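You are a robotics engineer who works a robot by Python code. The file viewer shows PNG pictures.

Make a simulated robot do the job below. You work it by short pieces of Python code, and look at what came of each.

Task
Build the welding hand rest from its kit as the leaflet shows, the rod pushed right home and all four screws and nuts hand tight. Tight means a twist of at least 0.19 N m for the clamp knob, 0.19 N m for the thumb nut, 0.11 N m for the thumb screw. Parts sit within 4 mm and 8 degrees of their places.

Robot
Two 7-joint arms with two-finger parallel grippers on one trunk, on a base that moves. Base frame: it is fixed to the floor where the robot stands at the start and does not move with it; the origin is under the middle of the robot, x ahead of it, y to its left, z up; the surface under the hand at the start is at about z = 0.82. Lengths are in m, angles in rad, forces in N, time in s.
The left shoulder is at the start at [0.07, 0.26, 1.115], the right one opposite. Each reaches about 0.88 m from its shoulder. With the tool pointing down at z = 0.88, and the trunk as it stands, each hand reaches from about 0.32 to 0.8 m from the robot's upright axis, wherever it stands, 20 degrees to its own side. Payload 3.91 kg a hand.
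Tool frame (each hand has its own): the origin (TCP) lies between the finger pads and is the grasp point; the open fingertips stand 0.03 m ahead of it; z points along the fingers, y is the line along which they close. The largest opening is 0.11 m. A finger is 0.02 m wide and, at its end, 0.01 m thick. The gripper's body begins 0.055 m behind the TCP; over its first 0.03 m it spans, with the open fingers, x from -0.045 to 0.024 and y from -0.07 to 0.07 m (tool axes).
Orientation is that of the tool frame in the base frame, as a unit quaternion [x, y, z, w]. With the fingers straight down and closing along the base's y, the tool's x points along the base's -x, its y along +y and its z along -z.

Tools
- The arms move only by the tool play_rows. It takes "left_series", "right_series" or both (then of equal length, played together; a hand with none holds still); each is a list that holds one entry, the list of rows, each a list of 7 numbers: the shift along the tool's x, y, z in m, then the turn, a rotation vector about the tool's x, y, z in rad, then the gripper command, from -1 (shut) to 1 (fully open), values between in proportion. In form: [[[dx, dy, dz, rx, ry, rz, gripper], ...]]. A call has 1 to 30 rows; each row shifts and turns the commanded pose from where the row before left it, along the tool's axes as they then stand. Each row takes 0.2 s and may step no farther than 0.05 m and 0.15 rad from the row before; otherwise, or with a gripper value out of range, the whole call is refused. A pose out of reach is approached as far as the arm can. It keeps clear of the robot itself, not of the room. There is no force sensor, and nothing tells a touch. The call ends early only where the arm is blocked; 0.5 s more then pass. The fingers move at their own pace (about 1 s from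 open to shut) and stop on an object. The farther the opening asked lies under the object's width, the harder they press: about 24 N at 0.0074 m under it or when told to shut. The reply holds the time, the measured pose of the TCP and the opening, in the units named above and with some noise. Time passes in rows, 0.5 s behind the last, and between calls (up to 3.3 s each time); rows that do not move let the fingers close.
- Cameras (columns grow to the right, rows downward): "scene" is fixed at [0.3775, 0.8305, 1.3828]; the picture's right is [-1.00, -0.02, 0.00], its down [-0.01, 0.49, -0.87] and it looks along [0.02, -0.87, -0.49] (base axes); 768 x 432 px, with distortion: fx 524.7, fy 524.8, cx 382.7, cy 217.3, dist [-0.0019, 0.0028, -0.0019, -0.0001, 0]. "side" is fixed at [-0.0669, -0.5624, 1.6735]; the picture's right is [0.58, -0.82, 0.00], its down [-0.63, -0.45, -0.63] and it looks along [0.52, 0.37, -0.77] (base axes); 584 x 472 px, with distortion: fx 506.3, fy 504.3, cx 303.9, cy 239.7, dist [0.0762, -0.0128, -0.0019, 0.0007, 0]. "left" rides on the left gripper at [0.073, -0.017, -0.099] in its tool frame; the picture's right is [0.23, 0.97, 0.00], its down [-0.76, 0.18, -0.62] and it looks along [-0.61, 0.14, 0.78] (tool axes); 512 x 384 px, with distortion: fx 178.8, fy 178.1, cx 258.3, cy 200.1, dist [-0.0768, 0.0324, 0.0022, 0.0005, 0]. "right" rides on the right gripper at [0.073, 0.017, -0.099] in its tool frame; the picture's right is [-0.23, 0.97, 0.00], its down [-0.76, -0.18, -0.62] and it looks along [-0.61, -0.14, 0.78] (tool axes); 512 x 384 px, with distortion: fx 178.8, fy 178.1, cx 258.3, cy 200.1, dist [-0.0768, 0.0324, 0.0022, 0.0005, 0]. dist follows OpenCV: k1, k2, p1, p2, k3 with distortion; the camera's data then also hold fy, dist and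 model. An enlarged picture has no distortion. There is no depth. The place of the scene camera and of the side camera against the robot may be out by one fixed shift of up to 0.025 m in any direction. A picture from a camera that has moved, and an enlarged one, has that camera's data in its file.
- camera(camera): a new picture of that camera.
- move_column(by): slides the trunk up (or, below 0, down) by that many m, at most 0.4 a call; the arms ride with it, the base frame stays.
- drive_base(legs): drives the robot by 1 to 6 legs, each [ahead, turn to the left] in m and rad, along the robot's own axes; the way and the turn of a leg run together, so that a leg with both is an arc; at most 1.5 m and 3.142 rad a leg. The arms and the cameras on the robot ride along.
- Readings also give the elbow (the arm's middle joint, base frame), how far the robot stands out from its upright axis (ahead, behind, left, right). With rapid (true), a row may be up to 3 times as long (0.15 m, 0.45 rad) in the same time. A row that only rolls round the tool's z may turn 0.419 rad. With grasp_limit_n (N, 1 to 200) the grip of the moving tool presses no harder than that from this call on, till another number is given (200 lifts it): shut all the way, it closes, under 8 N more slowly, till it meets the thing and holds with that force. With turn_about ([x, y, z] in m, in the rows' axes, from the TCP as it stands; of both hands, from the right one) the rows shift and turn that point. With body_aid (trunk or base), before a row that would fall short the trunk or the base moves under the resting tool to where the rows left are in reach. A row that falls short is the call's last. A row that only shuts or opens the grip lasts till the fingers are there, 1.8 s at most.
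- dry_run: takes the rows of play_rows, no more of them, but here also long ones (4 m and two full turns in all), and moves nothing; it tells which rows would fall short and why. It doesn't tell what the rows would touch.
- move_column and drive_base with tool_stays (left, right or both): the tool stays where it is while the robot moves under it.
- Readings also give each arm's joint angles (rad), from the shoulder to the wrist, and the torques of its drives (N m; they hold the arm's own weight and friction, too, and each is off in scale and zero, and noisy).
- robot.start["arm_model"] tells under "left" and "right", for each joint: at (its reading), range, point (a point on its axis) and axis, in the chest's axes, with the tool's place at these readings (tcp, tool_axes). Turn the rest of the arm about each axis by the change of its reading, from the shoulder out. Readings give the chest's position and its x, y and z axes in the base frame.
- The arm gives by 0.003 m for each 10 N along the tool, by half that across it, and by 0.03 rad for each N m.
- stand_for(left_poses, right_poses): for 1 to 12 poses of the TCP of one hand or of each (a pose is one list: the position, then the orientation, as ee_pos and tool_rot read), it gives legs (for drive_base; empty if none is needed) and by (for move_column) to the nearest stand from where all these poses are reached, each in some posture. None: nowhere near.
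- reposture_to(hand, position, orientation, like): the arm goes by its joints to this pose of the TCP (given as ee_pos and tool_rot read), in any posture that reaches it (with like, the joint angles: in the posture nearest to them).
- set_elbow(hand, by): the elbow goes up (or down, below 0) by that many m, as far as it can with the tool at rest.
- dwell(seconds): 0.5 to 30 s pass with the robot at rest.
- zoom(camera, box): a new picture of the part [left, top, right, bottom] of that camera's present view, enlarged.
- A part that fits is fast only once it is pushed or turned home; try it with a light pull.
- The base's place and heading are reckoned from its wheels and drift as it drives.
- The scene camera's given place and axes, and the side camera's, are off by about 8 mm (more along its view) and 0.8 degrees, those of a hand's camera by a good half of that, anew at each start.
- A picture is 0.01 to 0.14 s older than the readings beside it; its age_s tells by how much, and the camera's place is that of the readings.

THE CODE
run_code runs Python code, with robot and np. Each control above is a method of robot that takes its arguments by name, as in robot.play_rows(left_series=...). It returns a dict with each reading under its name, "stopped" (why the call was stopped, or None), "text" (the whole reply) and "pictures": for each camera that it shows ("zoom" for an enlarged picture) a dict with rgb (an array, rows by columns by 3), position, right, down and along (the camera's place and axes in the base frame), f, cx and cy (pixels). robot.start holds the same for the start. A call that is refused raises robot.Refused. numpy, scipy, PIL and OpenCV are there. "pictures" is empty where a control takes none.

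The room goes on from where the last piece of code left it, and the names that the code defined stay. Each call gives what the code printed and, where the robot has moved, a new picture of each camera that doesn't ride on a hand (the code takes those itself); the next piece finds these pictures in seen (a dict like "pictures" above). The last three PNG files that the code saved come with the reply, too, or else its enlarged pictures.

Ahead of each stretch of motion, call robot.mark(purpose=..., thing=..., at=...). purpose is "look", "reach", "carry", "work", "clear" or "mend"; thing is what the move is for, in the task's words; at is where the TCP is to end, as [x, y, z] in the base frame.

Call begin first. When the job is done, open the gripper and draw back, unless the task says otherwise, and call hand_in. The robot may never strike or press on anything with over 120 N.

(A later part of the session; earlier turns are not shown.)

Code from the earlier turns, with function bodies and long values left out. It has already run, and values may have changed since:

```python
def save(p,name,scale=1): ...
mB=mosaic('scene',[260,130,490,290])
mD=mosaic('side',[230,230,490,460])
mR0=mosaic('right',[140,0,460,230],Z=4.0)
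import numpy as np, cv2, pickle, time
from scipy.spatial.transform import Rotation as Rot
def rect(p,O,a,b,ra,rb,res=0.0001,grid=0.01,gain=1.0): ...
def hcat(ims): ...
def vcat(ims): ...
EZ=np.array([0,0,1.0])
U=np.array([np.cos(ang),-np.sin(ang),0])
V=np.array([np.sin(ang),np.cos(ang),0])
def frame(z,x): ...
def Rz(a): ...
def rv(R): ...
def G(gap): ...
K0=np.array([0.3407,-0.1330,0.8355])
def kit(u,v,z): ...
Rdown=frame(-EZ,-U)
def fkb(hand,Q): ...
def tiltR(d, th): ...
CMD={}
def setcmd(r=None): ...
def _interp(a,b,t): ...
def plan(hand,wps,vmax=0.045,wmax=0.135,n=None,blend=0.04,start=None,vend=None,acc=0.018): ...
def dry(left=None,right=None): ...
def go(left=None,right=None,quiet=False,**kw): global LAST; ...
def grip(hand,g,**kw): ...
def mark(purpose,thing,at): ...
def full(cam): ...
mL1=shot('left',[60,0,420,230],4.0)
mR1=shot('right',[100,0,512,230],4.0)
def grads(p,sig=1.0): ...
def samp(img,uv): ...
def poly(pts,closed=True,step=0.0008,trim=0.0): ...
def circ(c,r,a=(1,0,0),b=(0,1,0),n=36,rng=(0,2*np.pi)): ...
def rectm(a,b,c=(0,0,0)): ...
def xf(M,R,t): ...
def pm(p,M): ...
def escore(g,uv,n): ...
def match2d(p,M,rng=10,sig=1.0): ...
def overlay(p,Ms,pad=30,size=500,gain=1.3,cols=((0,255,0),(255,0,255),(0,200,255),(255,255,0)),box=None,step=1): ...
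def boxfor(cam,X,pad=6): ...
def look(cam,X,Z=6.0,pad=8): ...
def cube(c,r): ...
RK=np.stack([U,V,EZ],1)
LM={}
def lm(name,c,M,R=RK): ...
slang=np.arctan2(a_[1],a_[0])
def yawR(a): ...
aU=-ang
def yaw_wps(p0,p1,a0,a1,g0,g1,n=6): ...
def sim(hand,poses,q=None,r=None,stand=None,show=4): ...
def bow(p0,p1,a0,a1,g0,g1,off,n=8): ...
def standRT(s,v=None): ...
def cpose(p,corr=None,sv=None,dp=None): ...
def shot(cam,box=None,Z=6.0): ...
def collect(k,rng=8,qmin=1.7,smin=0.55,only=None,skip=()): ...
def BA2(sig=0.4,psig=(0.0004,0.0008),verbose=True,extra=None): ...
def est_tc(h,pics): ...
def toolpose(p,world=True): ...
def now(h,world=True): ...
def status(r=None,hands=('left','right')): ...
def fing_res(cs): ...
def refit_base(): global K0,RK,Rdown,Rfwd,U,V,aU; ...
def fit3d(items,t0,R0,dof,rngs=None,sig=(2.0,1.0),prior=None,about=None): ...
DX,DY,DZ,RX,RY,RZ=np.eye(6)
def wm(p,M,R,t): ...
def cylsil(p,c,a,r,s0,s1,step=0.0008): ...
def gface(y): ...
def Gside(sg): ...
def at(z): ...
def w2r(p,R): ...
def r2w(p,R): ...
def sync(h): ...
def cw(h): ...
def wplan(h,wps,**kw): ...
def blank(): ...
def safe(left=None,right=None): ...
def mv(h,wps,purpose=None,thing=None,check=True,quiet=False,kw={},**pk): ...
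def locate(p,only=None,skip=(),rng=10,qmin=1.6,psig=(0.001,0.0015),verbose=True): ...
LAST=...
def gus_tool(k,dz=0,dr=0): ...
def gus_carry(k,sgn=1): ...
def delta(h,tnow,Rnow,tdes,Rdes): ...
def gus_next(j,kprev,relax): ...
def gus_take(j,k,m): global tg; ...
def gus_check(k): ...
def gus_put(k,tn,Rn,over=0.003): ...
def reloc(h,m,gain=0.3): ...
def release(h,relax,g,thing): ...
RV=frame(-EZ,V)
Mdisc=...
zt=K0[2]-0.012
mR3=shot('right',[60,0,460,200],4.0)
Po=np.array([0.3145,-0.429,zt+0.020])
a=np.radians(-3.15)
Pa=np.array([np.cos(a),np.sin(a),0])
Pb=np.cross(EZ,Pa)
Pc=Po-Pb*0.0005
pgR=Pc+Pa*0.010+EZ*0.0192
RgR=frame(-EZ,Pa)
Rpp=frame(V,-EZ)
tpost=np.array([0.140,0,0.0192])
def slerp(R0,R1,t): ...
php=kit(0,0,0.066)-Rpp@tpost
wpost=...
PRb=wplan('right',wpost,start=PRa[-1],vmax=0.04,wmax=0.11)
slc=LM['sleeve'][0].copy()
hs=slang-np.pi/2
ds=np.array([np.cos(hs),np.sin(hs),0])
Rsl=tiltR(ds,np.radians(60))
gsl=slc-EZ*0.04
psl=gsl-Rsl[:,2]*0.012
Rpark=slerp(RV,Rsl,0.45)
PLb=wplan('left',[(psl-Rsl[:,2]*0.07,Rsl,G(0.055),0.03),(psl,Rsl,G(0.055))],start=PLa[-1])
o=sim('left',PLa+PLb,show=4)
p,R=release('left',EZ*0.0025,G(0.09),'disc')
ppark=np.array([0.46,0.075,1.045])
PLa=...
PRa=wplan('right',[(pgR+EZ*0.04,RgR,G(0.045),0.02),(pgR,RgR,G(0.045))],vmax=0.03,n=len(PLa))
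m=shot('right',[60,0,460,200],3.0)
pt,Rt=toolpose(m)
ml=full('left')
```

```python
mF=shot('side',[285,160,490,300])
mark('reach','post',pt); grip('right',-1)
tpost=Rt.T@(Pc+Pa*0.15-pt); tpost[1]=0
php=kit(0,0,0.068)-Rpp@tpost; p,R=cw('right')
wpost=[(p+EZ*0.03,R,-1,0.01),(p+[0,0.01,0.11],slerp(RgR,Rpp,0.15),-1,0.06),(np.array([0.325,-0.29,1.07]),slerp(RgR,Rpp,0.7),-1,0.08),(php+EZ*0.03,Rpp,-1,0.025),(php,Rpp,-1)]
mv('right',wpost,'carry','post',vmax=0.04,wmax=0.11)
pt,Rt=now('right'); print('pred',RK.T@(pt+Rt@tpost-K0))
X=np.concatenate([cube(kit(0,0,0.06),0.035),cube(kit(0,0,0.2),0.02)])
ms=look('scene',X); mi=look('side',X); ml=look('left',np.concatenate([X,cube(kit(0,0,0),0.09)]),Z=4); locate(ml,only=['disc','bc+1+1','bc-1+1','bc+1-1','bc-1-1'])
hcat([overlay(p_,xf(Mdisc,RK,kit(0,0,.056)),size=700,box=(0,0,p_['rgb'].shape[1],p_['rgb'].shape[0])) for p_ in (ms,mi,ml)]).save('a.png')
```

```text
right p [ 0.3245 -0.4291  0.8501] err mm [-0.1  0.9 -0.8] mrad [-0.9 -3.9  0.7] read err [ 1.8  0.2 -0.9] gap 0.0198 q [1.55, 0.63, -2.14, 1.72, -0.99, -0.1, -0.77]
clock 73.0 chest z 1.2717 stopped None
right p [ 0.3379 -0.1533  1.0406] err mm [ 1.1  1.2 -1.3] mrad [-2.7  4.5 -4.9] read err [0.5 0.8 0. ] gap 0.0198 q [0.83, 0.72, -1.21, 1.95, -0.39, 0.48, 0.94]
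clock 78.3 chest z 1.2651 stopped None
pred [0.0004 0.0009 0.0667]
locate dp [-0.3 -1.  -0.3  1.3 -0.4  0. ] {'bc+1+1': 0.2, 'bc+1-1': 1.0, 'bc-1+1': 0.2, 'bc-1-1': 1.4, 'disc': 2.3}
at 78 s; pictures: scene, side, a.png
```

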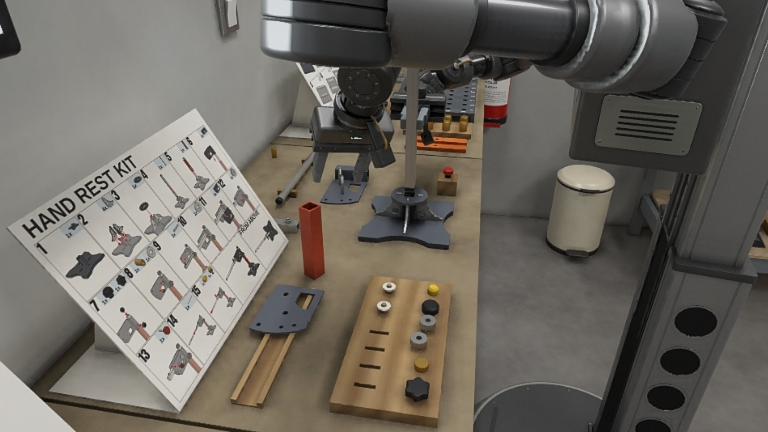

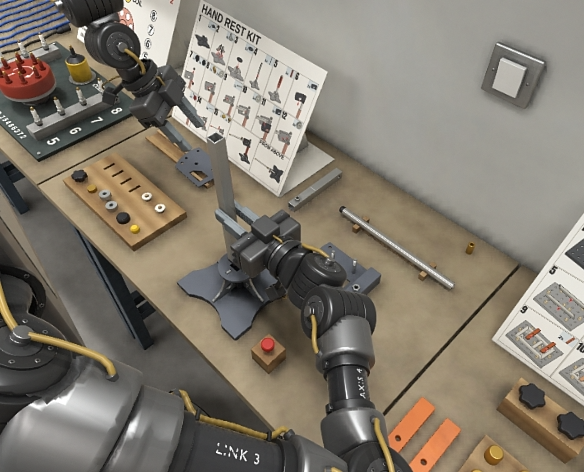

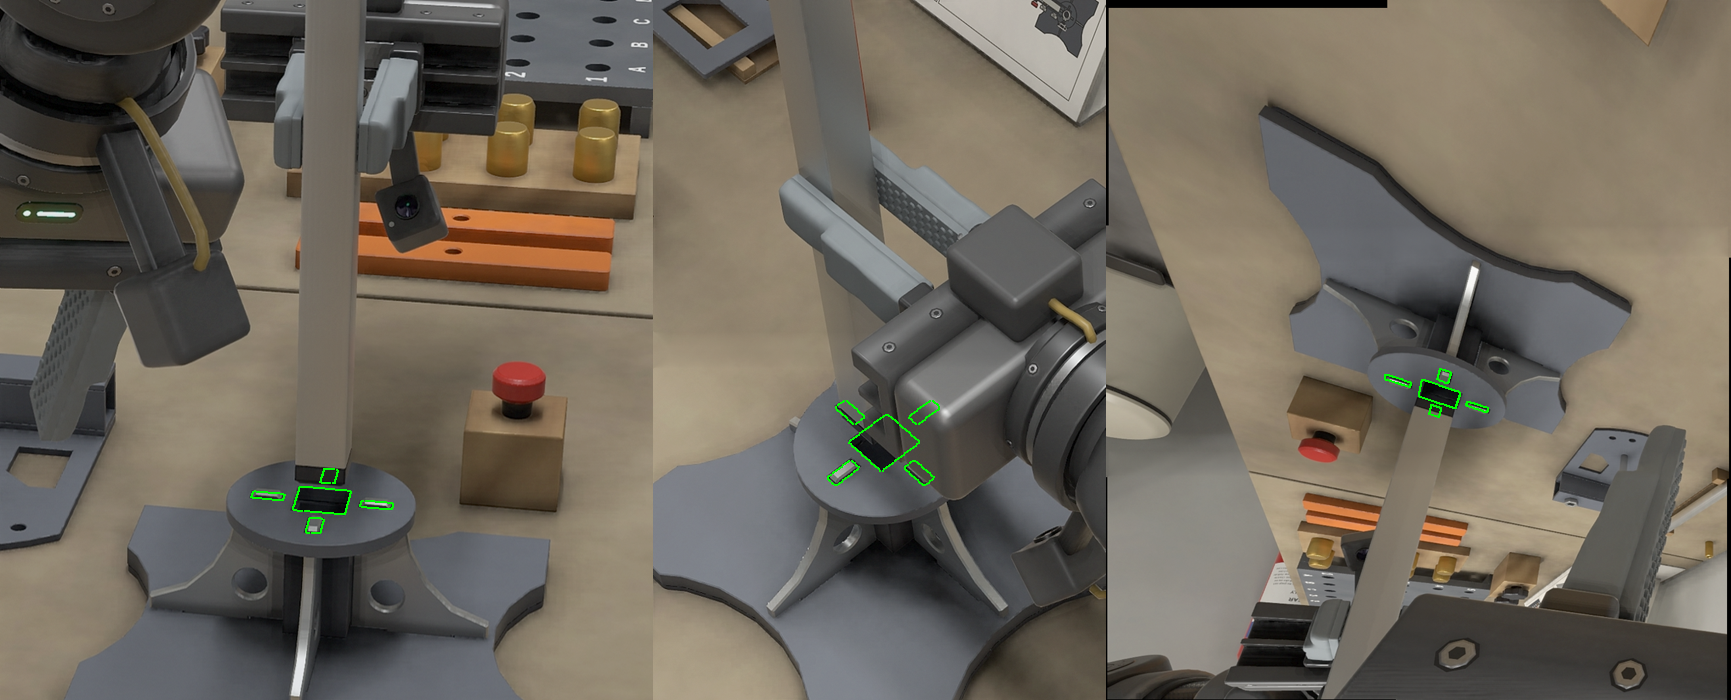

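```python
def sqsil(w,z0,z1,ch=0.0004,mid=False,rings=(),step=0.001,skip=None):
    """square bar along local z: silhouette edges (and near faces' cross lines at the heights rings)"""
    def f(p,R,t):
        c=R.T@(cpose(p)[1]-t); h=w/2
        C=np.array([[h,h-ch],[h-ch,h],[-h+ch,h],[-h,h-ch],[-h,-h+ch],[-h+ch,-h],[h-ch,-h],[h,-h+ch]])
        d=C-c[:2]; an=np.arctan2(np.cross(-c[:2],d),d@(-c[:2])); M=[]
        for i in (an.argmin(),an.argmax()):
            for a,b in ([(z0,z1)] if skip is None else [(z0,skip[0]),(skip[1],z1)]): M.append(poly([[*C[i],a],[*C[i],b]],closed=False,step=step))
        for z in rings:
            for n in ((1,0),(0,1),(-1,0),(0,-1)):
                n=np.array(n,float)
                if c[:2]@n-h>0.15*np.linalg.norm(c[:2]):
                    tt=np.array([-n[1],n[0]]); M.append(poly([[*(n*h-tt*h*.9),z],[*(n*h+tt*h*.9),z]],closed=False,step=step/4))
        return xf(np.concatenate(M),R,t)
    return f
mi2=look('side',np.concatenate([cube(kit(0,0,0.06),0.02),cube(kit(0,0,0.365),0.02)]))
def postside(p,R,t): return np.concatenate([sqsil(.02,0.17,0.29)(p,R,t),xf(np.concatenate([rectm(.0098,.0098,(0,0,.2985)),rectm(.0098,.0098,(0,0,.2985))]),R,t)])
its=[(ms,sqsil(.02,0.01,0.18,rings=(0.008,),skip=(0.11,0.165))),(mi2,postside),(ml,sqsil(.02,0.01,0.11,rings=(0.008,)))]
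t,R,v,s=fit3d(its,kit(0.0004,0.0005,0.067),RK,[DX,DY,DZ,RX,RY],[.0015,.0015,.0015,.008,.008]); print(RK.T@(t-K0)*1000,rv(RK.T@R)*1000,s)
hcat([overlay(p_,wm(p_,M,R,t),size=900,step=2) for p_,M in its]+[overlay(mi2,sqsil(.02,0.0,0.1,rings=(0.008,))(mi2,R,t),size=600,step=2)]).save('a.png')
```

```text
[-0.1747  1.371  68.8455] [-3.4754  4.6495  0.    ] 0.978372182710335
at 78 s; pictures: a.png
```

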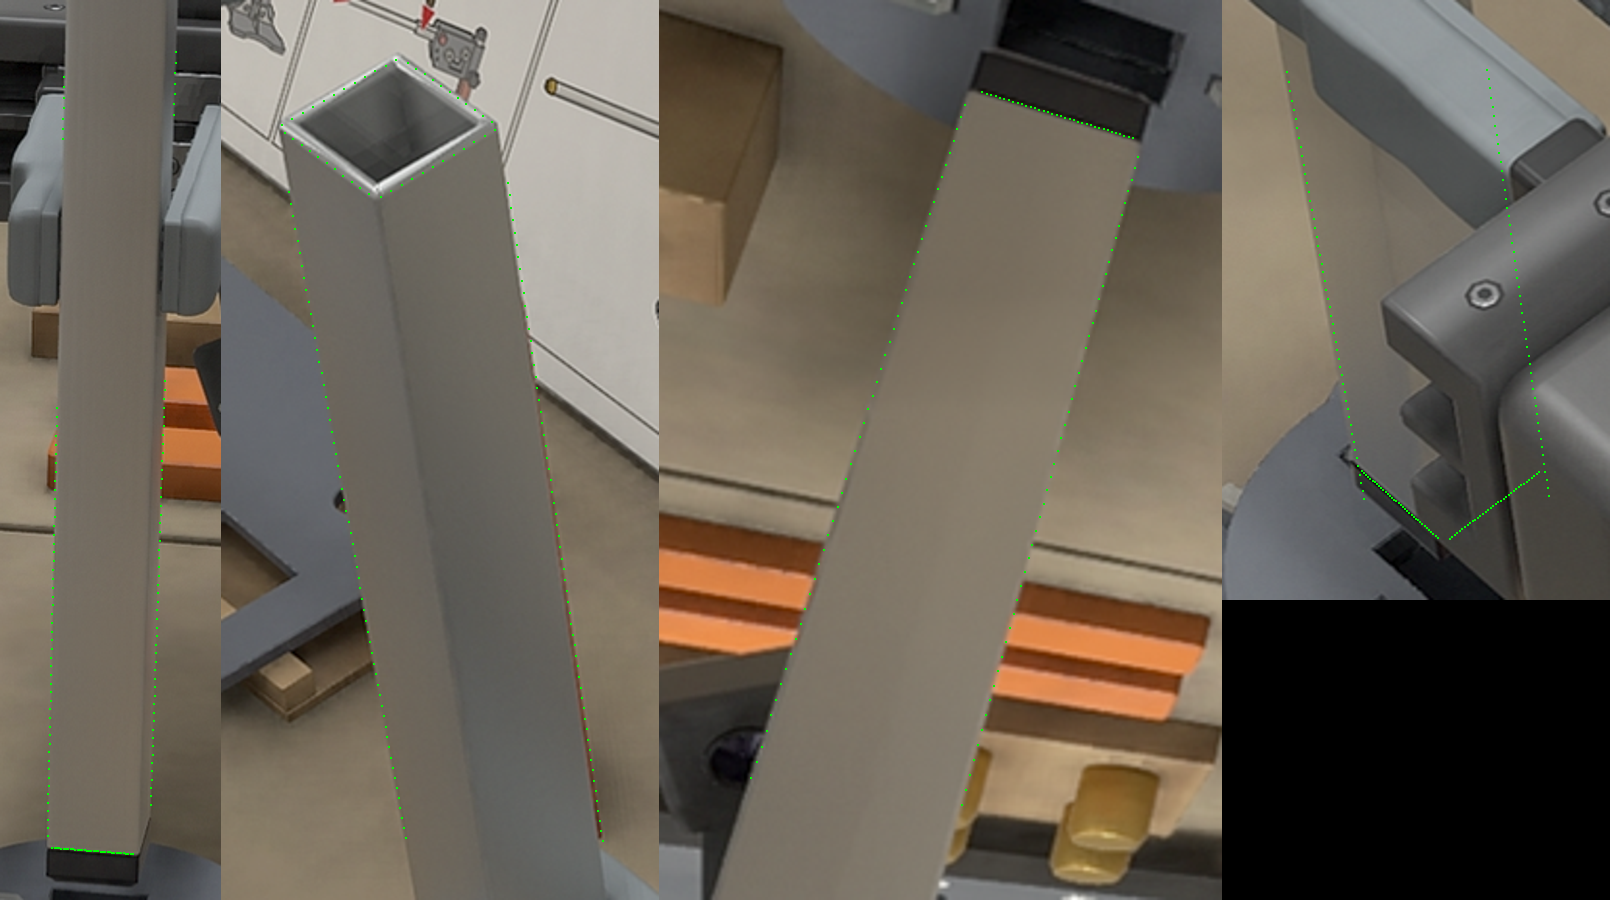

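```python
p1,R1=delta('right',t,R,kit(0.0001,0.0001,0.059),RK); p2,_=delta('right',t,R,kit(0.0001,0.0001,0.044),RK)
mv('right',[(p1,R1,-1,0.001),(p2,R1,-1)],'carry','post',vmax=0.004,wmax=0.05,acc=0.003)
print(LAST['right_joint torques'])
ms=look('scene',np.concatenate([cube(kit(0,0,0.06),0.03),cube(kit(0,0,0.2),0.02)])); mi2=look('side',np.concatenate([cube(kit(0,0,0.2),0.02),cube(kit(0,0,0.345),0.02)]))
its=[(ms,sqsil(.02,0.02,0.18,skip=(0.11,0.165))),(mi2,postside)]
t2,R2,v,s=fit3d(its,kit(0,0,0.045),RK,[DX,DZ,RX,RY],[.001,.003,.008,.008]); print(RK.T@(t2-K0)*1000,rv(RK.T@R2)*1000,s)
hcat([overlay(p_,wm(p_,M,R2,t2),size=600,step=2,pad=60) for p_,M in its]).save('a.png')
```

```text
right p [ 0.3367 -0.1558  1.0159] err mm [ 0.7  0.4 -1.1] mrad [-1.4 -0.1 -2.7] read err [ 0.9 -0.8  0. ] gap 0.0198 q [0.8, 0.72, -1.23, 1.9, -0.38, 0.52, 0.87]
clock 80.3 chest z 1.265 stopped None
[20.85, 4.1, 8.42, 4.08, 1.81, 1.62, 0.19]
[ 0.0743  0.     46.0106] [ 3.8017 -5.5787 -0.    ] 0.8608621804501004
at 80 s; pictures: scene, side, a.png
```

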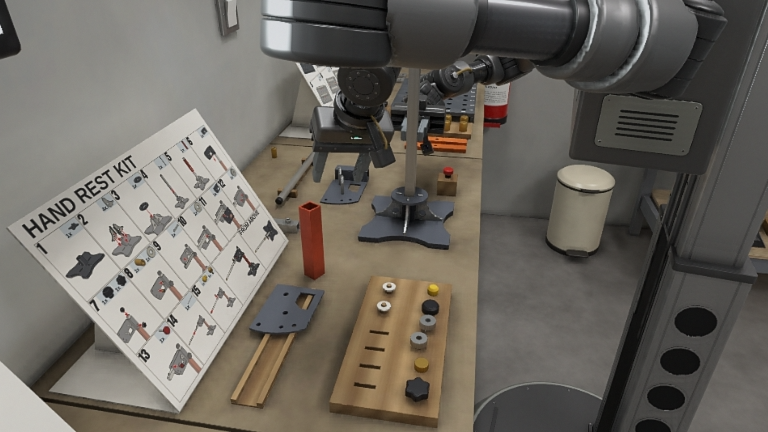

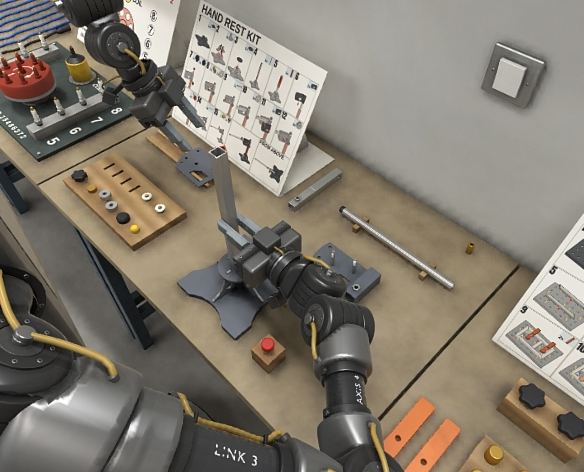

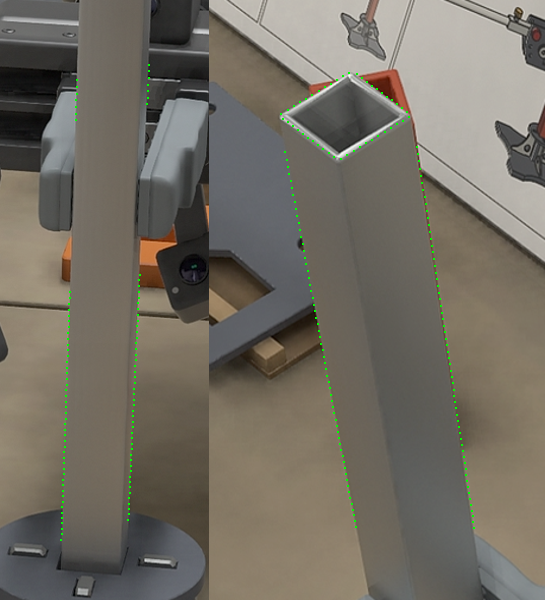

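```python
tn=kit(0,0,0.0445); Rn=RK@Rot.from_rotvec([0.002,-0.003,0]).as_matrix()
p1,R1=delta('right',tn,Rn,kit(0,0,0.03),RK); p2,_=delta('right',tn,Rn,kit(0,0,-0.002),RK)
mv('right',[(p1,R1,-1,0.005),(p2,R1,-1)],'carry','post',vmax=0.008,wmax=0.05,acc=0.004)
print(LAST['right_joint torques'])
ms=look('scene',np.concatenate([cube(kit(0,0,0.06),0.03),cube(kit(0,0,0.2),0.02)])); mi2=look('side',np.concatenate([cube(kit(0,0,0.17),0.02),cube(kit(0,0,0.3),0.02)]))
its=[(ms,sqsil(.02,0.06,0.22,skip=(0.11,0.165))),(mi2,postside)]
t2,R2,v,s=fit3d(its,kit(0,0,0.0),RK,[DZ,RX,RY],[.004,.008,.008]); print(RK.T@(t2-K0)*1000,rv(RK.T@R2)*1000,s)
hcat([overlay(p_,wm(p_,M,R2,t2),size=600,step=2,pad=60) for p_,M in its]).save('a.png')
```

```text
right p [ 0.3382 -0.156   0.9688] err mm [ 1.7 -0.  -1.7] mrad [ 2.7 -0.8 -0.9] read err [ 2.8 -0.9 -1.9] gap 0.0198 q [0.77, 0.68, -1.3, 1.78, -0.35, 0.59, 0.77]
clock 82.5 chest z 1.2651 stopped None
[22.0, 3.89, 8.21, 4.13, 1.67, 1.43, 0.04]
[ 0.      0.     -2.4406] [-1.9099  1.7686  0.    ] 1.0174191896492748
at 83 s; pictures: scene, side, a.png
```

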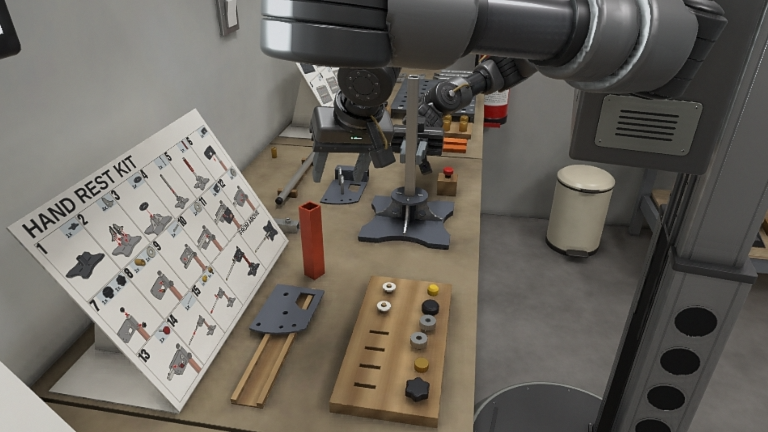

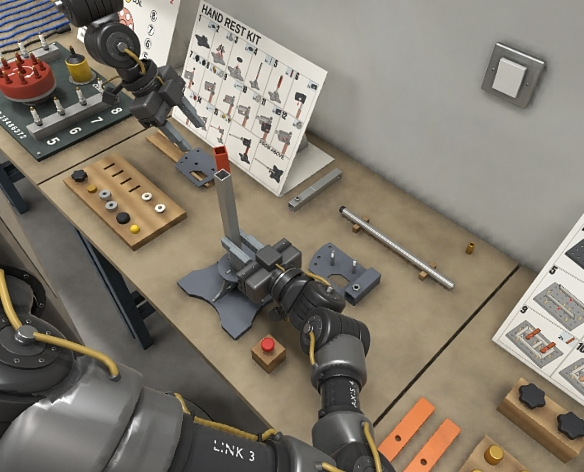

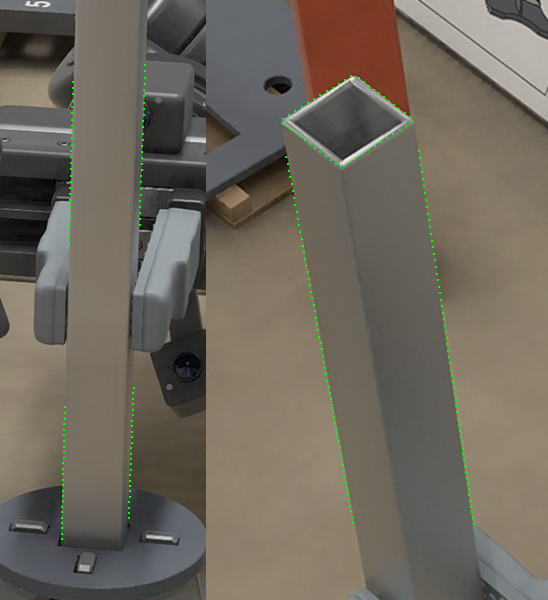

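```python
p,R=cw('right')
mv('right',[(p-EZ*0.0075,R,-1)],'carry','post',vmax=0.003,acc=0.003)
print(LAST['right_joint torques'])
ms=look('scene',cube(kit(0,0,0.27),0.03)); mi2=look('side',np.concatenate([cube(kit(0,0,0.17),0.02),cube(kit(0,0,0.3),0.02)]))
its=[(ms,lambda p,R,t:np.concatenate([sqsil(.02,0.24,0.29)(p,R,t),xf(rectm(.0098,.0098,(0,0,.2985)),R,t)])),(mi2,postside)]
t2,R2,v,s=fit3d(its,kit(0,0,-0.008),RK,[DZ,RX,RY],[.003,.008,.008]); print(RK.T@(t2-K0)*1000,rv(RK.T@R2)*1000,s)
hcat([overlay(p_,wm(p_,M,R2,t2),size=500,step=2,pad=60) for p_,M in its]).save('a.png')
```

```text
right p [ 0.338  -0.157   0.9626] err mm [ 1.4 -1.1 -0.4] mrad [ 2.4 -1.8 -1.8] read err [ 2.2  0.8 -0. ] gap 0.0198 q [0.77, 0.68, -1.31, 1.77, -0.35, 0.6, 0.76]
clock 83.5 chest z 1.2652 stopped None
[19.21, 2.69, 6.3, 2.94, 1.09, 0.65, -0.09]
[ 0.      0.     -7.4296] [-3.1539  0.8043  0.    ] 1.0480642526369257
at 84 s; pictures: scene, side, a.png
```

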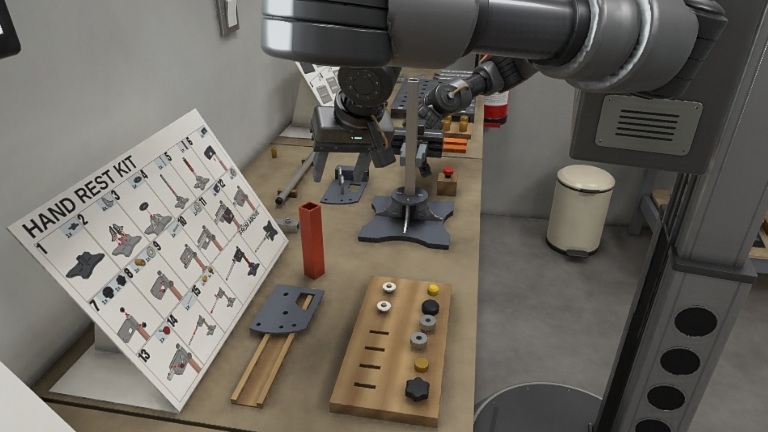

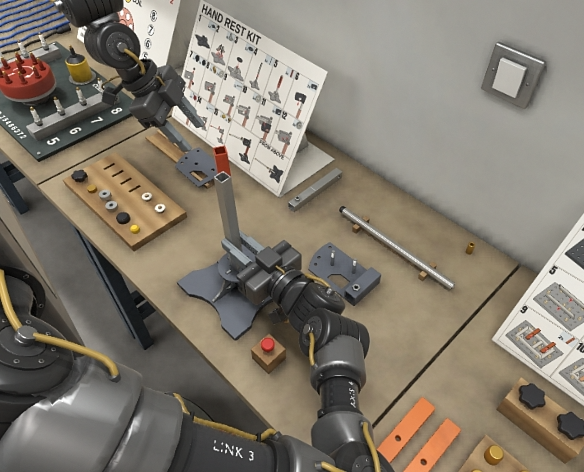

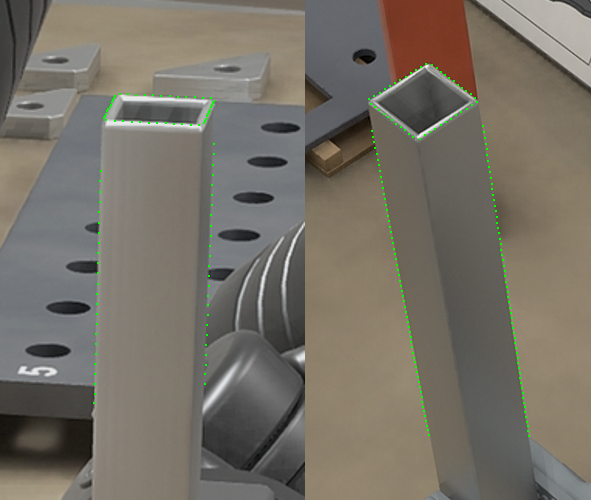

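```python
p,R=cw('right')
mv('right',[(p-EZ*0.0015,R,-1)],'work','post',vmax=0.002,acc=0.003); print(LAST['right_joint torques'])
# head pose on the bench
for n in ('hd_1','hd_2','hd_3','hwin'): print(n,LM[n][0],RK.T@(LM[n][0]-K0))
Oh2=LM['hwin'][0]+RK@[0.0057,-0.030,0]; Oh2[2]=zt+0.031
mR0.pop('dp',None); locate(mR0,only=['hd_1','hd_2','hd_3','hwin'])
hcat([rect(p_,Oh2,V,U,(-.025,.025),(-.03,.075),0.00013,gain=1.7,grid=0.005) for p_ in (mR0,mR1,mF,mB)]).save('a.png')
```

```text
right p [ 0.3383 -0.156   0.9616] err mm [ 1.8 -0.   0. ] mrad [ 3.8 -0.5 -1.2] read err [2.1 0.8 1.4] gap 0.0198 q [0.77, 0.68, -1.31, 1.76, -0.35, 0.6, 0.76]
clock 84.0 chest z 1.2644 stopped None
[17.48, 3.28, 5.5, 2.29, 0.81, 0.32, -0.06]
hd_1 [ 0.5251 -0.2318  0.8262] [ 0.1985 -0.0634 -0.0081]
hd_2 [ 0.4889 -0.2279  0.8263] [ 0.1622 -0.0655 -0.008 ]
hd_3 [ 0.4697 -0.2326  0.8262] [ 0.1441 -0.0732 -0.0081]
hwin [ 0.4491 -0.3103  0.8261] [ 0.1366 -0.1533 -0.0082]
locate dp [ 0.2 -0.   0.4  0.2 -0.2  1.1] {'hd_1': 0.3, 'hd_2': 0.1, 'hd_3': 0.3, 'hwin': 0.5}
at 84 s; pictures: scene, side, a.png
```

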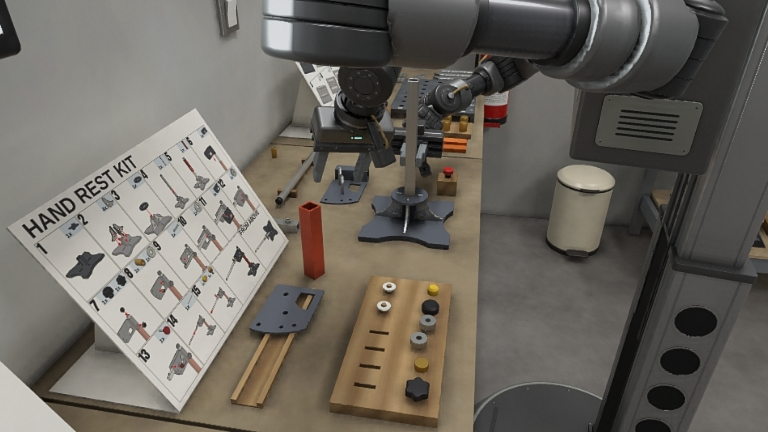

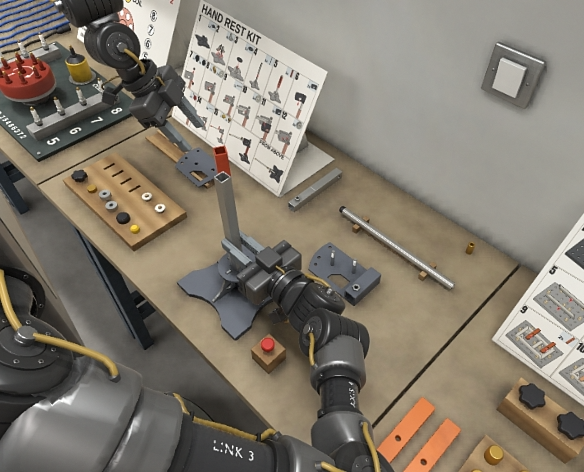

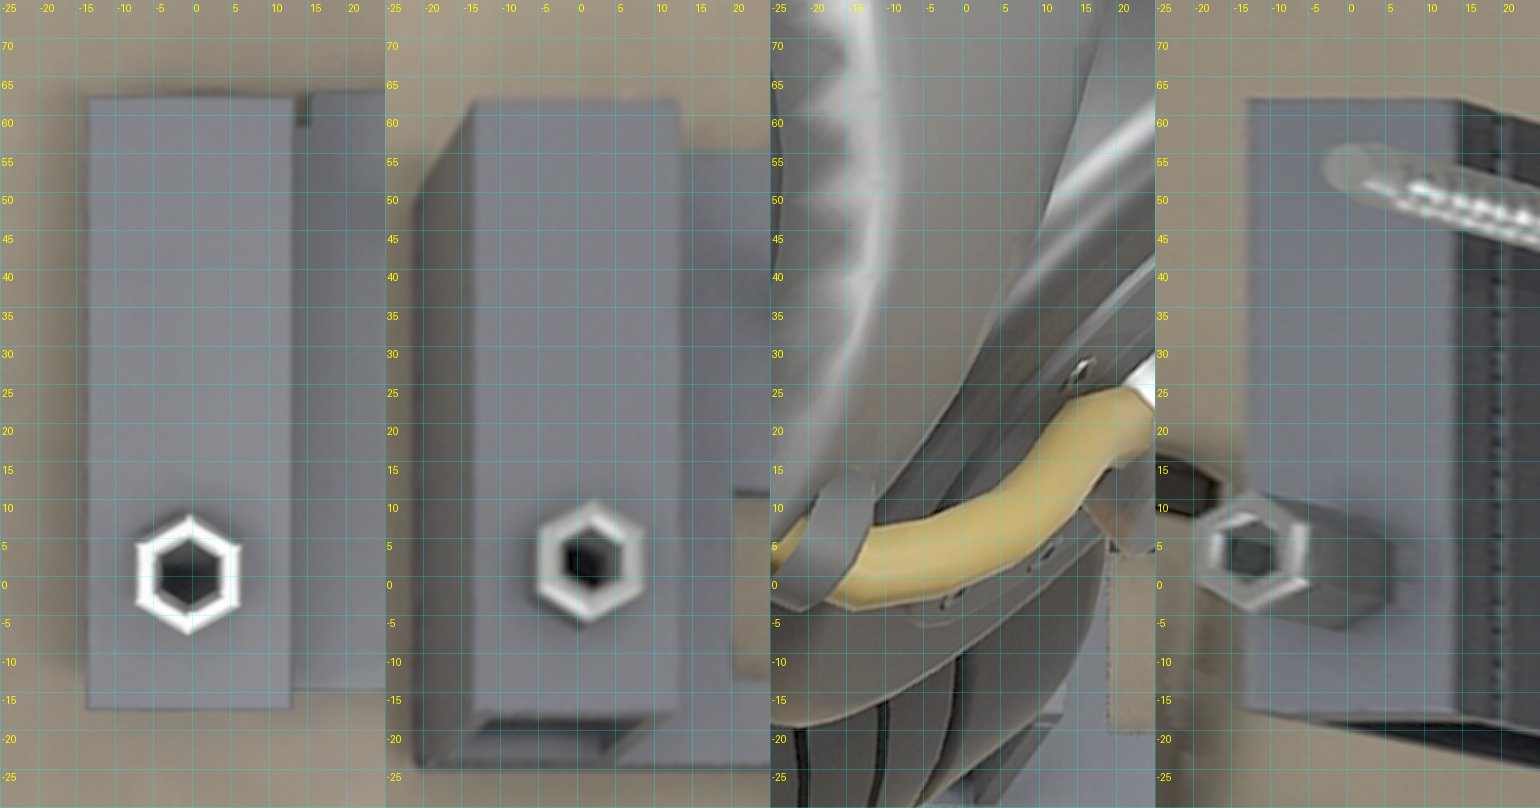

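```python
mF=shot('side',[285,160,490,300])
RHb=np.stack([-EZ,V,U],1); tHb=Oh2-V*0.0002-U*0.0175-EZ*0.0133
pgH=tHb+RHb@[-0.0153,0,0.042]
p,R=release('right',EZ*0.002,G(0.045),'post')
hov=pgH+EZ*0.085
PRa=wplan('right',[(p-V*0.05+EZ*0.008,R,G(0.045),0.02),(p-V*0.085+EZ*0.045+U*0.03,slerp(R,Rdown,0.3),G(0.045),0.06),(hov+[-0.03,0.02,0.045],slerp(R,Rdown,0.85),G(0.045),0.04),(hov,Rdown,G(0.045))])
o=sim('right',PRa+[(pgH,Rdown,0)])
PLb=wplan('left',[(psl-Rsl[:,2]*0.075,Rsl,G(0.055),0.03),(psl,Rsl,G(0.055))],n=len(PRa))
print(dry(right=PRa+[(pgH,Rdown,0)])); safe(PLb,PRa); mark('reach','sleeve',psl); go(PLb,PRa)
m=shot('left',[60,0,460,220],3.0); locate(m,only=['bc+1+1','bc+1-1','bc-1+1','hd_1','hd_2','hd_3']); reloc('left',m)
Rslv=Rz(hs); Msl=sqsil(.0262,0.002,0.137,ch=0.0001,skip=(0.08,0.12))
pt,Rt=toolpose(m); print(Rt.T@(gsl-pt)); overlay(m,Msl(m,Rslv,slc-EZ*0.14),pad=200,size=700).save('a.png')
```

```text
[[ 0.81  0.86 -1.23  1.91 -0.4   0.45  0.99  0.    0.04 -0.58  1.08]
 [ 1.    0.9  -1.21  2.07 -0.65  0.02  1.51  0.    0.06 -0.6   1.13]
 [ 1.26  0.74 -1.29  1.95 -1.06 -0.16  2.02  0.    0.13 -0.57  1.18]
 [ 1.45  0.47 -1.44  1.56 -1.42 -0.12  2.32  0.    0.22 -0.51  1.22]
 [ 1.5   0.27 -1.64  1.16 -1.46 -0.03  2.31  0.    0.26 -0.45  1.23]
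 [ 1.37  0.23 -1.7   1.02 -1.31 -0.08  2.21  0.    0.27 -0.43  1.18]]
every row is in reach
left p [0.5083 0.0571 0.9292] err mm [0.8 1.  0.7] mrad [-3.8 -2.4  0.2] read err [1.5 1.8 1.4] gap 0.0548 q [0.76, 0.96, -1.53, 2.17, 0.35, -0.89, 1.04]
right p [ 0.4759 -0.3451  0.9396] err mm [ 2.  -0.  -0.7] mrad [1.5 0.4 2.1] read err [ 0.3 -1.2  0. ] gap 0.0445 q [1.59, 0.26, -1.88, 1.22, -1.29, 0.12, 2.39]
clock 89.4 chest z 1.271 stopped None
locate dp [ 0.9 -0.6  0.2 -0.2 -0.   0.4] {'hd_1': 0.4, 'hd_2': 0.2, 'hd_3': 0.1}
off left [1.75 0.5  0.93] [-4.1 -2.4  0.6]
[ 0.0014 -0.0015  0.0115]
at 89 s; pictures: scene, side, a.png
```

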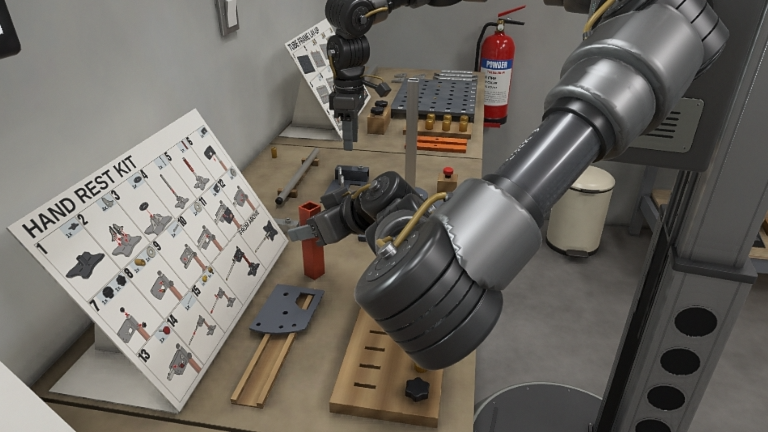

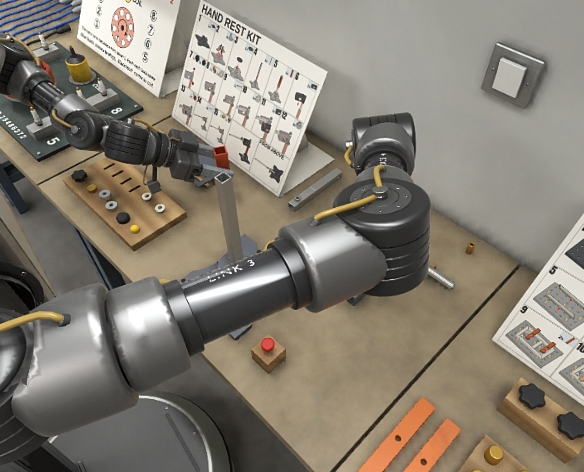

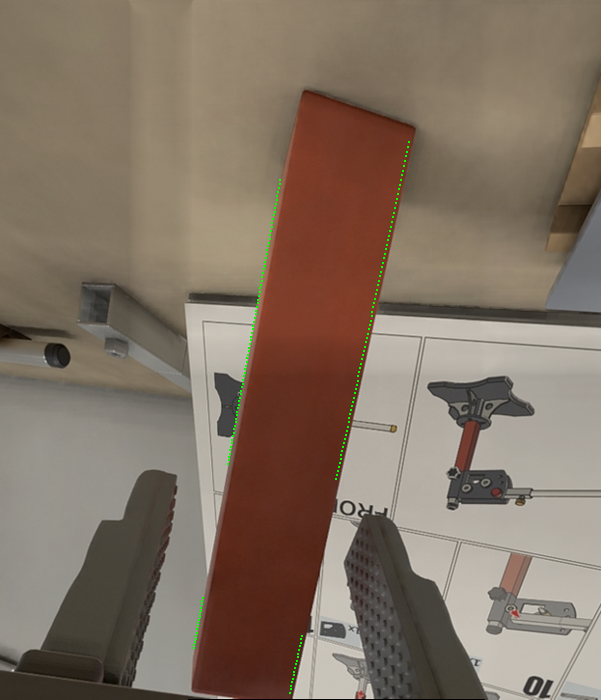

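```python
tsl=Rt.T@(np.array([slc[0],slc[1],zt])-pt); tsl[1]=0; print(tsl)
def slpose(b,h): R=tiltR([np.cos(h),np.sin(h),0],np.radians(60)); return np.asarray(b)-R@tsl,R
h1=aU-np.pi/2; b0=np.array([slc[0],slc[1],zt]); top=kit(0,0,0.291)
p,R=cw('left')
w=[(p+EZ*0.04,R,-1,0.02),(*slpose([0.475,0.0,0.98],hs+(h1-hs)*0.35),-1,0.08),(*slpose([0.39,-0.075,1.15],hs+(h1-hs)*0.85),-1,0.04),(*slpose(top+EZ*0.032,h1),-1,0.015),(*slpose(top+EZ*0.011,h1),-1)]
PL=wplan('left',w,start=(*CMD['left'][:2],-1),vmax=0.04); o=sim('left',PL+[(*slpose(kit(0,0,0.056),h1),-1)],show=3); safe(PL)
mark('reach','sleeve',pt); grip('left',-1); mark('carry','sleeve',PL[-1][0]); go(PL)
LM.pop('sleeve')
X=np.concatenate([cube(kit(0,0,0.27),0.02),cube(kit(0,0,0.44),0.02)])
ms=look('scene',X); mi=look('side',X); m=shot('left',[160,0,400,220],4.0)
hcat([overlay(p_,xf(rectm(.01,.01),RK,top),size=700,box=(0,0,p_['rgb'].shape[1],p_['rgb'].shape[0])) for p_ in (ms,mi,m)]).save('a.png')
```

```text
[0.0884 0.     0.0612]
[[ 1.01  1.01 -1.53  2.32 -0.07 -0.93  1.39  0.    0.38  0.46  1.15]
 [ 1.44  0.99 -1.55  2.43 -0.58 -0.64  1.85  0.    0.41  0.44  1.24]
 [ 1.72  0.9  -1.47  2.42 -0.71 -0.26  2.01  0.    0.43  0.41  1.31]
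 [ 1.84  0.7  -1.4   2.32 -0.7  -0.02  2.03  0.    0.45  0.35  1.36]
 [ 1.8   0.62 -1.41  2.31 -0.67 -0.06  1.99  0.    0.46  0.32  1.35]
 [ 1.16  0.63 -1.59  2.17 -0.42 -0.31  1.25  0.    0.44  0.33  1.14]]
left p [0.5082 0.0575 0.9287] err mm [ 0.2  1.4 -0.1] mrad [-1.7 -1.1  0. ] read err [0.9 2.1 0.6] gap 0.027 q [0.76, 0.96, -1.53, 2.17, 0.35, -0.89, 1.04]
clock 91.0 chest z 1.2712 stopped None
left p [ 0.3413 -0.128   1.2455] err mm [ 0.1 -0.1  2.1] mrad [-2.5 -1.7  2. ] read err [0.2 1.2 1.6] gap 0.027 q [1.81, 0.62, -1.41, 2.31, -0.67, -0.05, 2.0]
clock 94.6 chest z 1.2673 stopped None
at 95 s; pictures: scene, side, a.png
```

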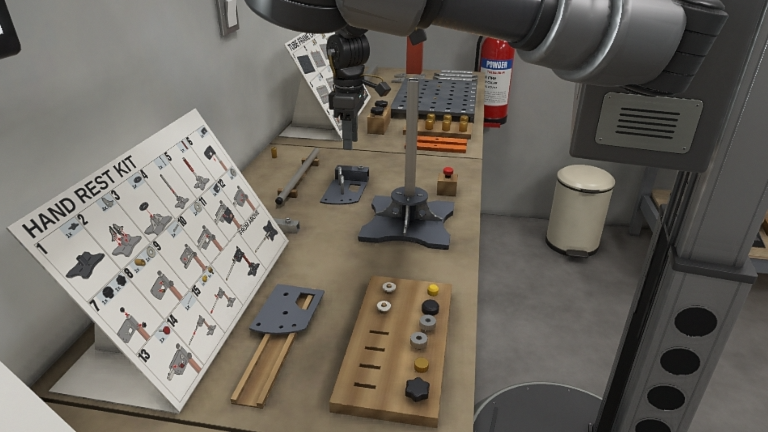

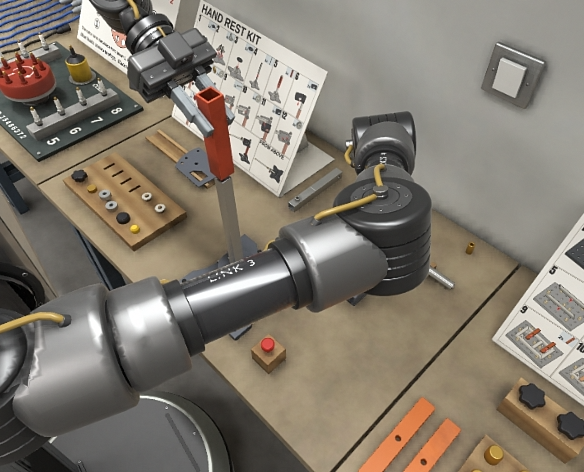

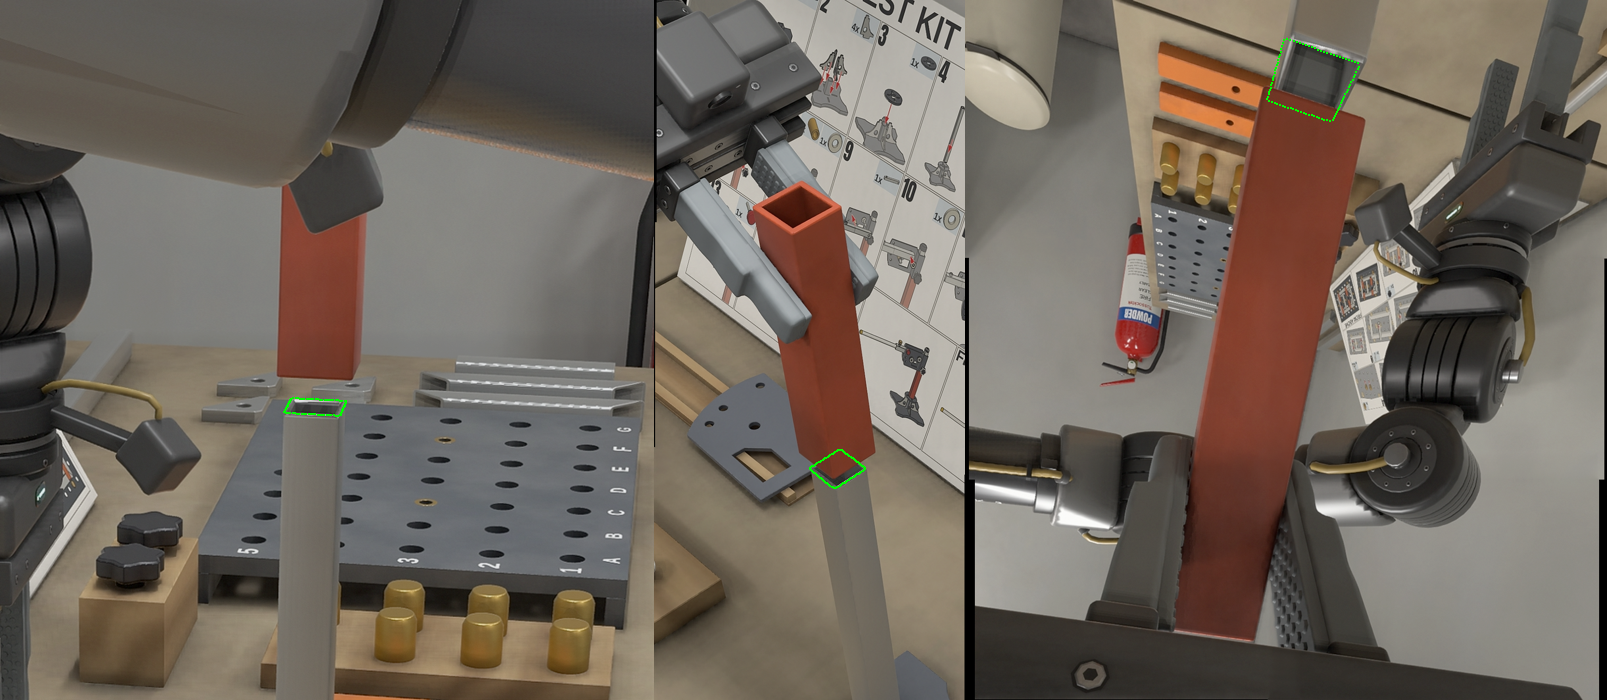

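```python
def postm(zlo):
    return lambda p,R,t: np.concatenate([sqsil(.0198,zlo,-0.002)(p,R,t)]+([xf(rectm(.0097,.0097),R,t)] if p['cam']=='scene' else []))
itp=[(ms,postm(-0.06)),(mi,lambda p,R,t:sqsil(.0198,-0.07,-0.012)(p,R,t))]
tp,Rp,v,s=fit3d(itp,top,RK,[DX,DY,DZ],[.002,.002,.001]); print('post top',RK.T@(tp-K0)*1000,s)
its=[(ms,sqsil(.027,0.002,0.045,ch=0.0001,rings=(0,))),(mi,lambda p,R,t:np.concatenate([sqsil(.027,0.002,0.07,ch=.0001,rings=(0,))(p,R,t),xf(np.concatenate([rectm(.0135,.0135,(0,0,.14)),rectm(.0105,.0105,(0,0,.14))]),R,t)]))]
t,R,v,s=fit3d(its,top+EZ*0.012,RK,[DX,DY,DZ,RX,RY,RZ],[.002,.002,.002,.01,.01,.02]); print('sleeve',RK.T@(t-K0)*1000,rv(RK.T@R)*1000,s)
hcat([overlay(p_,[wm(p_,M,R,t),wm(p_,M2,Rp,tp)],size=900,step=2) for (p_,M),(_,M2) in zip(its,itp)]).save('a.png')
```

```text
post top [  0.5031  -0.0265 291.259 ] 0.9074165914331531
sleeve [ -0.3559  -2.132  303.9784] [ 5.8926 -3.2547 13.1242] 1.2441210491081
at 95 s; pictures: a.png
```

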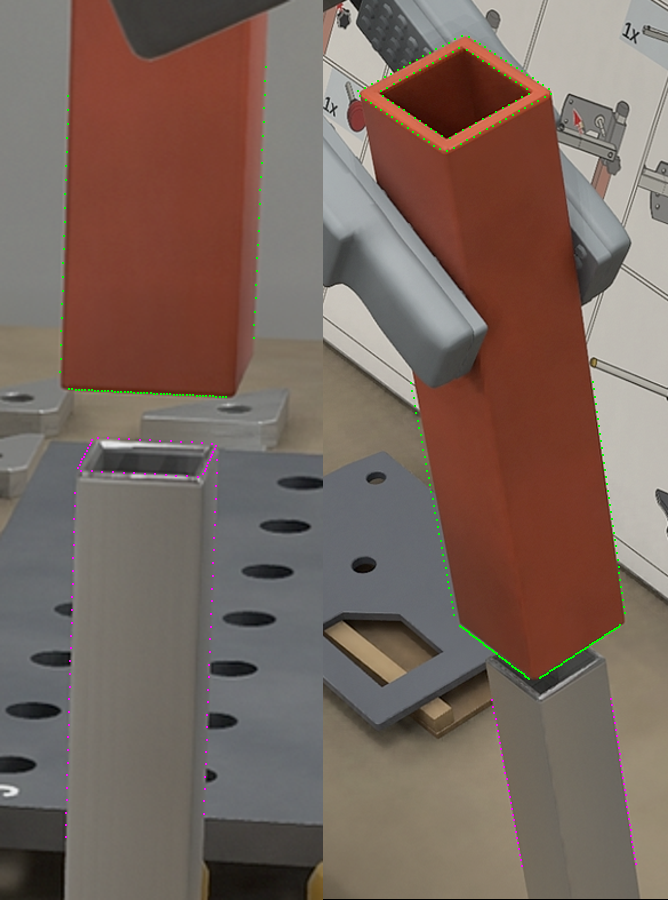

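```python
Rn=RK@Rot.from_rotvec([0.004,-0.003,0.006]).as_matrix()
p1,R1=delta('left',t,Rn,tp+EZ*0.004,RK); p2,_=delta('left',t,Rn,tp-EZ*0.004,RK)
q0=np.array(LAST['left_joint torques'])
mv('left',[(p1,R1,-1,0.001),(p2,R1,-1)],'carry','sleeve',vmax=0.003,wmax=0.05,acc=0.003); print(q0,np.array(LAST['left_joint torques']))
X=np.concatenate([cube(kit(0,0,0.25),0.02),cube(kit(0,0,0.42),0.02)])
ms=look('scene',X); mi=look('side',X)
its=[(ms,sqsil(.0268,0.002,0.04,ch=0.0003,rings=(0,))),(mi,lambda p,R,t:np.concatenate([sqsil(.0268,0.002,0.07,ch=.0004,rings=(0,))(p,R,t),xf(np.concatenate([rectm(.0134,.0134,(0,0,.14)),rectm(.0105,.0105,(0,0,.14))]),R,t)]))]
t,R,v,s=fit3d(its,tp-EZ*0.003,RK,[DX,DY,DZ,RX,RY,RZ],[.002,.002,.003,.01,.01,.02]); print('sleeve',RK.T@(t-K0)*1000,rv(RK.T@R)*1000,s)
hcat([overlay(p_,[wm(p_,M,R,t)],size=600,step=2,pad=60) for (p_,M) in its]).save('a.png')
```

```text
left p [ 0.3415 -0.1256  1.2287] err mm [-1.4 -0.1  2. ] mrad [-0.9 -3.6  8.1] read err [0.4 0.6 1.7] gap 0.027 q [1.77, 0.63, -1.43, 2.32, -0.66, -0.08, 1.96]
clock 96.5 chest z 1.2673 stopped None
[19.81 -0.7   9.22 -2.94  2.12 -0.54  0.03] [19.52 -1.36  9.1  -2.5   2.15 -0.54  0.09]
sleeve [  1.053    0.5387 287.3885] [ 4.2969 -2.3504 10.1954] 1.2193624340786053
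at 97 s; pictures: scene, side, a.png
```

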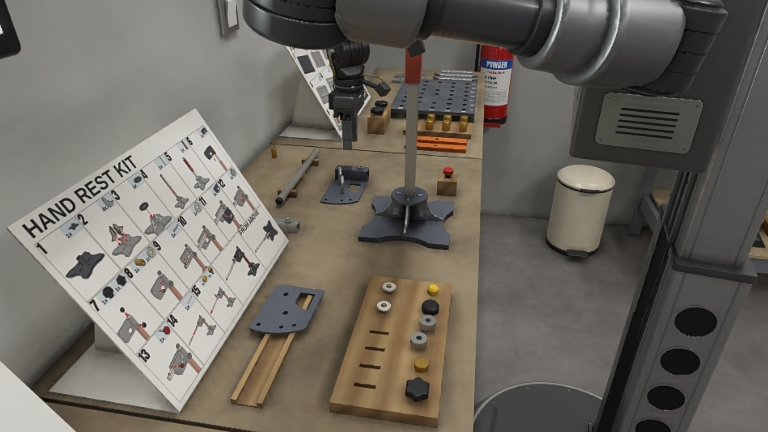

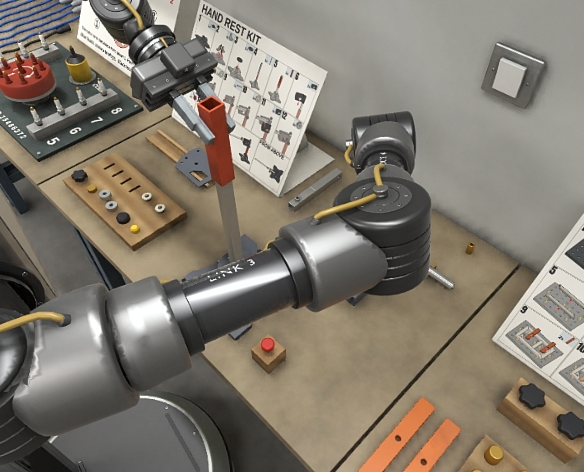

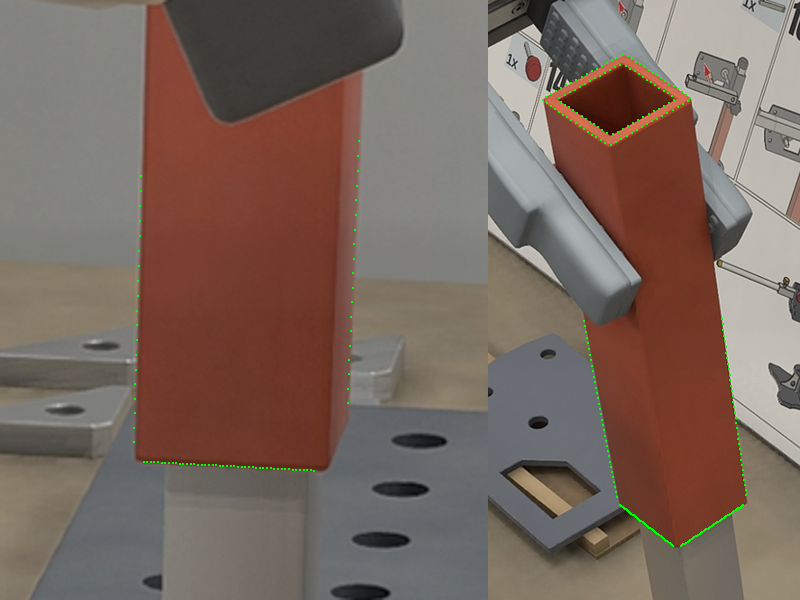

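```python
p,R=cw('left'); d=kit(0.0001,0,0.0545)-kit(0.0008,0.0001,0.2874)
mv('left',[(p+d*0.5,R,-1),(p+d+EZ*0.012,R,-1)][1:],'carry','sleeve',vmax=0.022,acc=0.008,quiet=True) if False else None
ps=wplan('left',[(p+d,R,-1)],vmax=0.022,acc=0.005); safe(ps); mark('carry','sleeve',ps[-1][0]); go(ps); print(LAST['left_joint torques'])
X=np.concatenate([cube(kit(0,0,0.15),0.02),cube(kit(0,0,0.29),0.02)])
mi=look('side',X); m=shot('left',[120,0,400,220],4.0)
Mtop=np.concatenate([rectm(.0134,.0134,(0,0,.14))])
t,R,v,s=fit3d([(mi,Mtop)],kit(0.0003,0,0.056),RK,[DZ],[.004]); print(RK.T@(t-K0)*1000)
hcat([overlay(mi,xf(Mtop,R,t),size=600,pad=200),overlay(m,xf(Mdisc,RK,kit(0,0,.056)),size=600,pad=60)]).save('a.png')
```

```text
left p [ 0.3418 -0.1237  0.9964] err mm [-0.3  1.8  2.6] mrad [-0.8 -5.2 10.3] read err [0.5 1.1 3. ] gap 0.027 q [1.18, 0.64, -1.62, 2.18, -0.39, -0.3, 1.25]
clock 100.1 chest z 1.2705 stopped None
[17.17, -0.19, 6.8, 2.51, 1.15, 0.42, 0.09]
[ 0.3    -0.     56.5679]
at 100 s; pictures: scene, side, a.png
```

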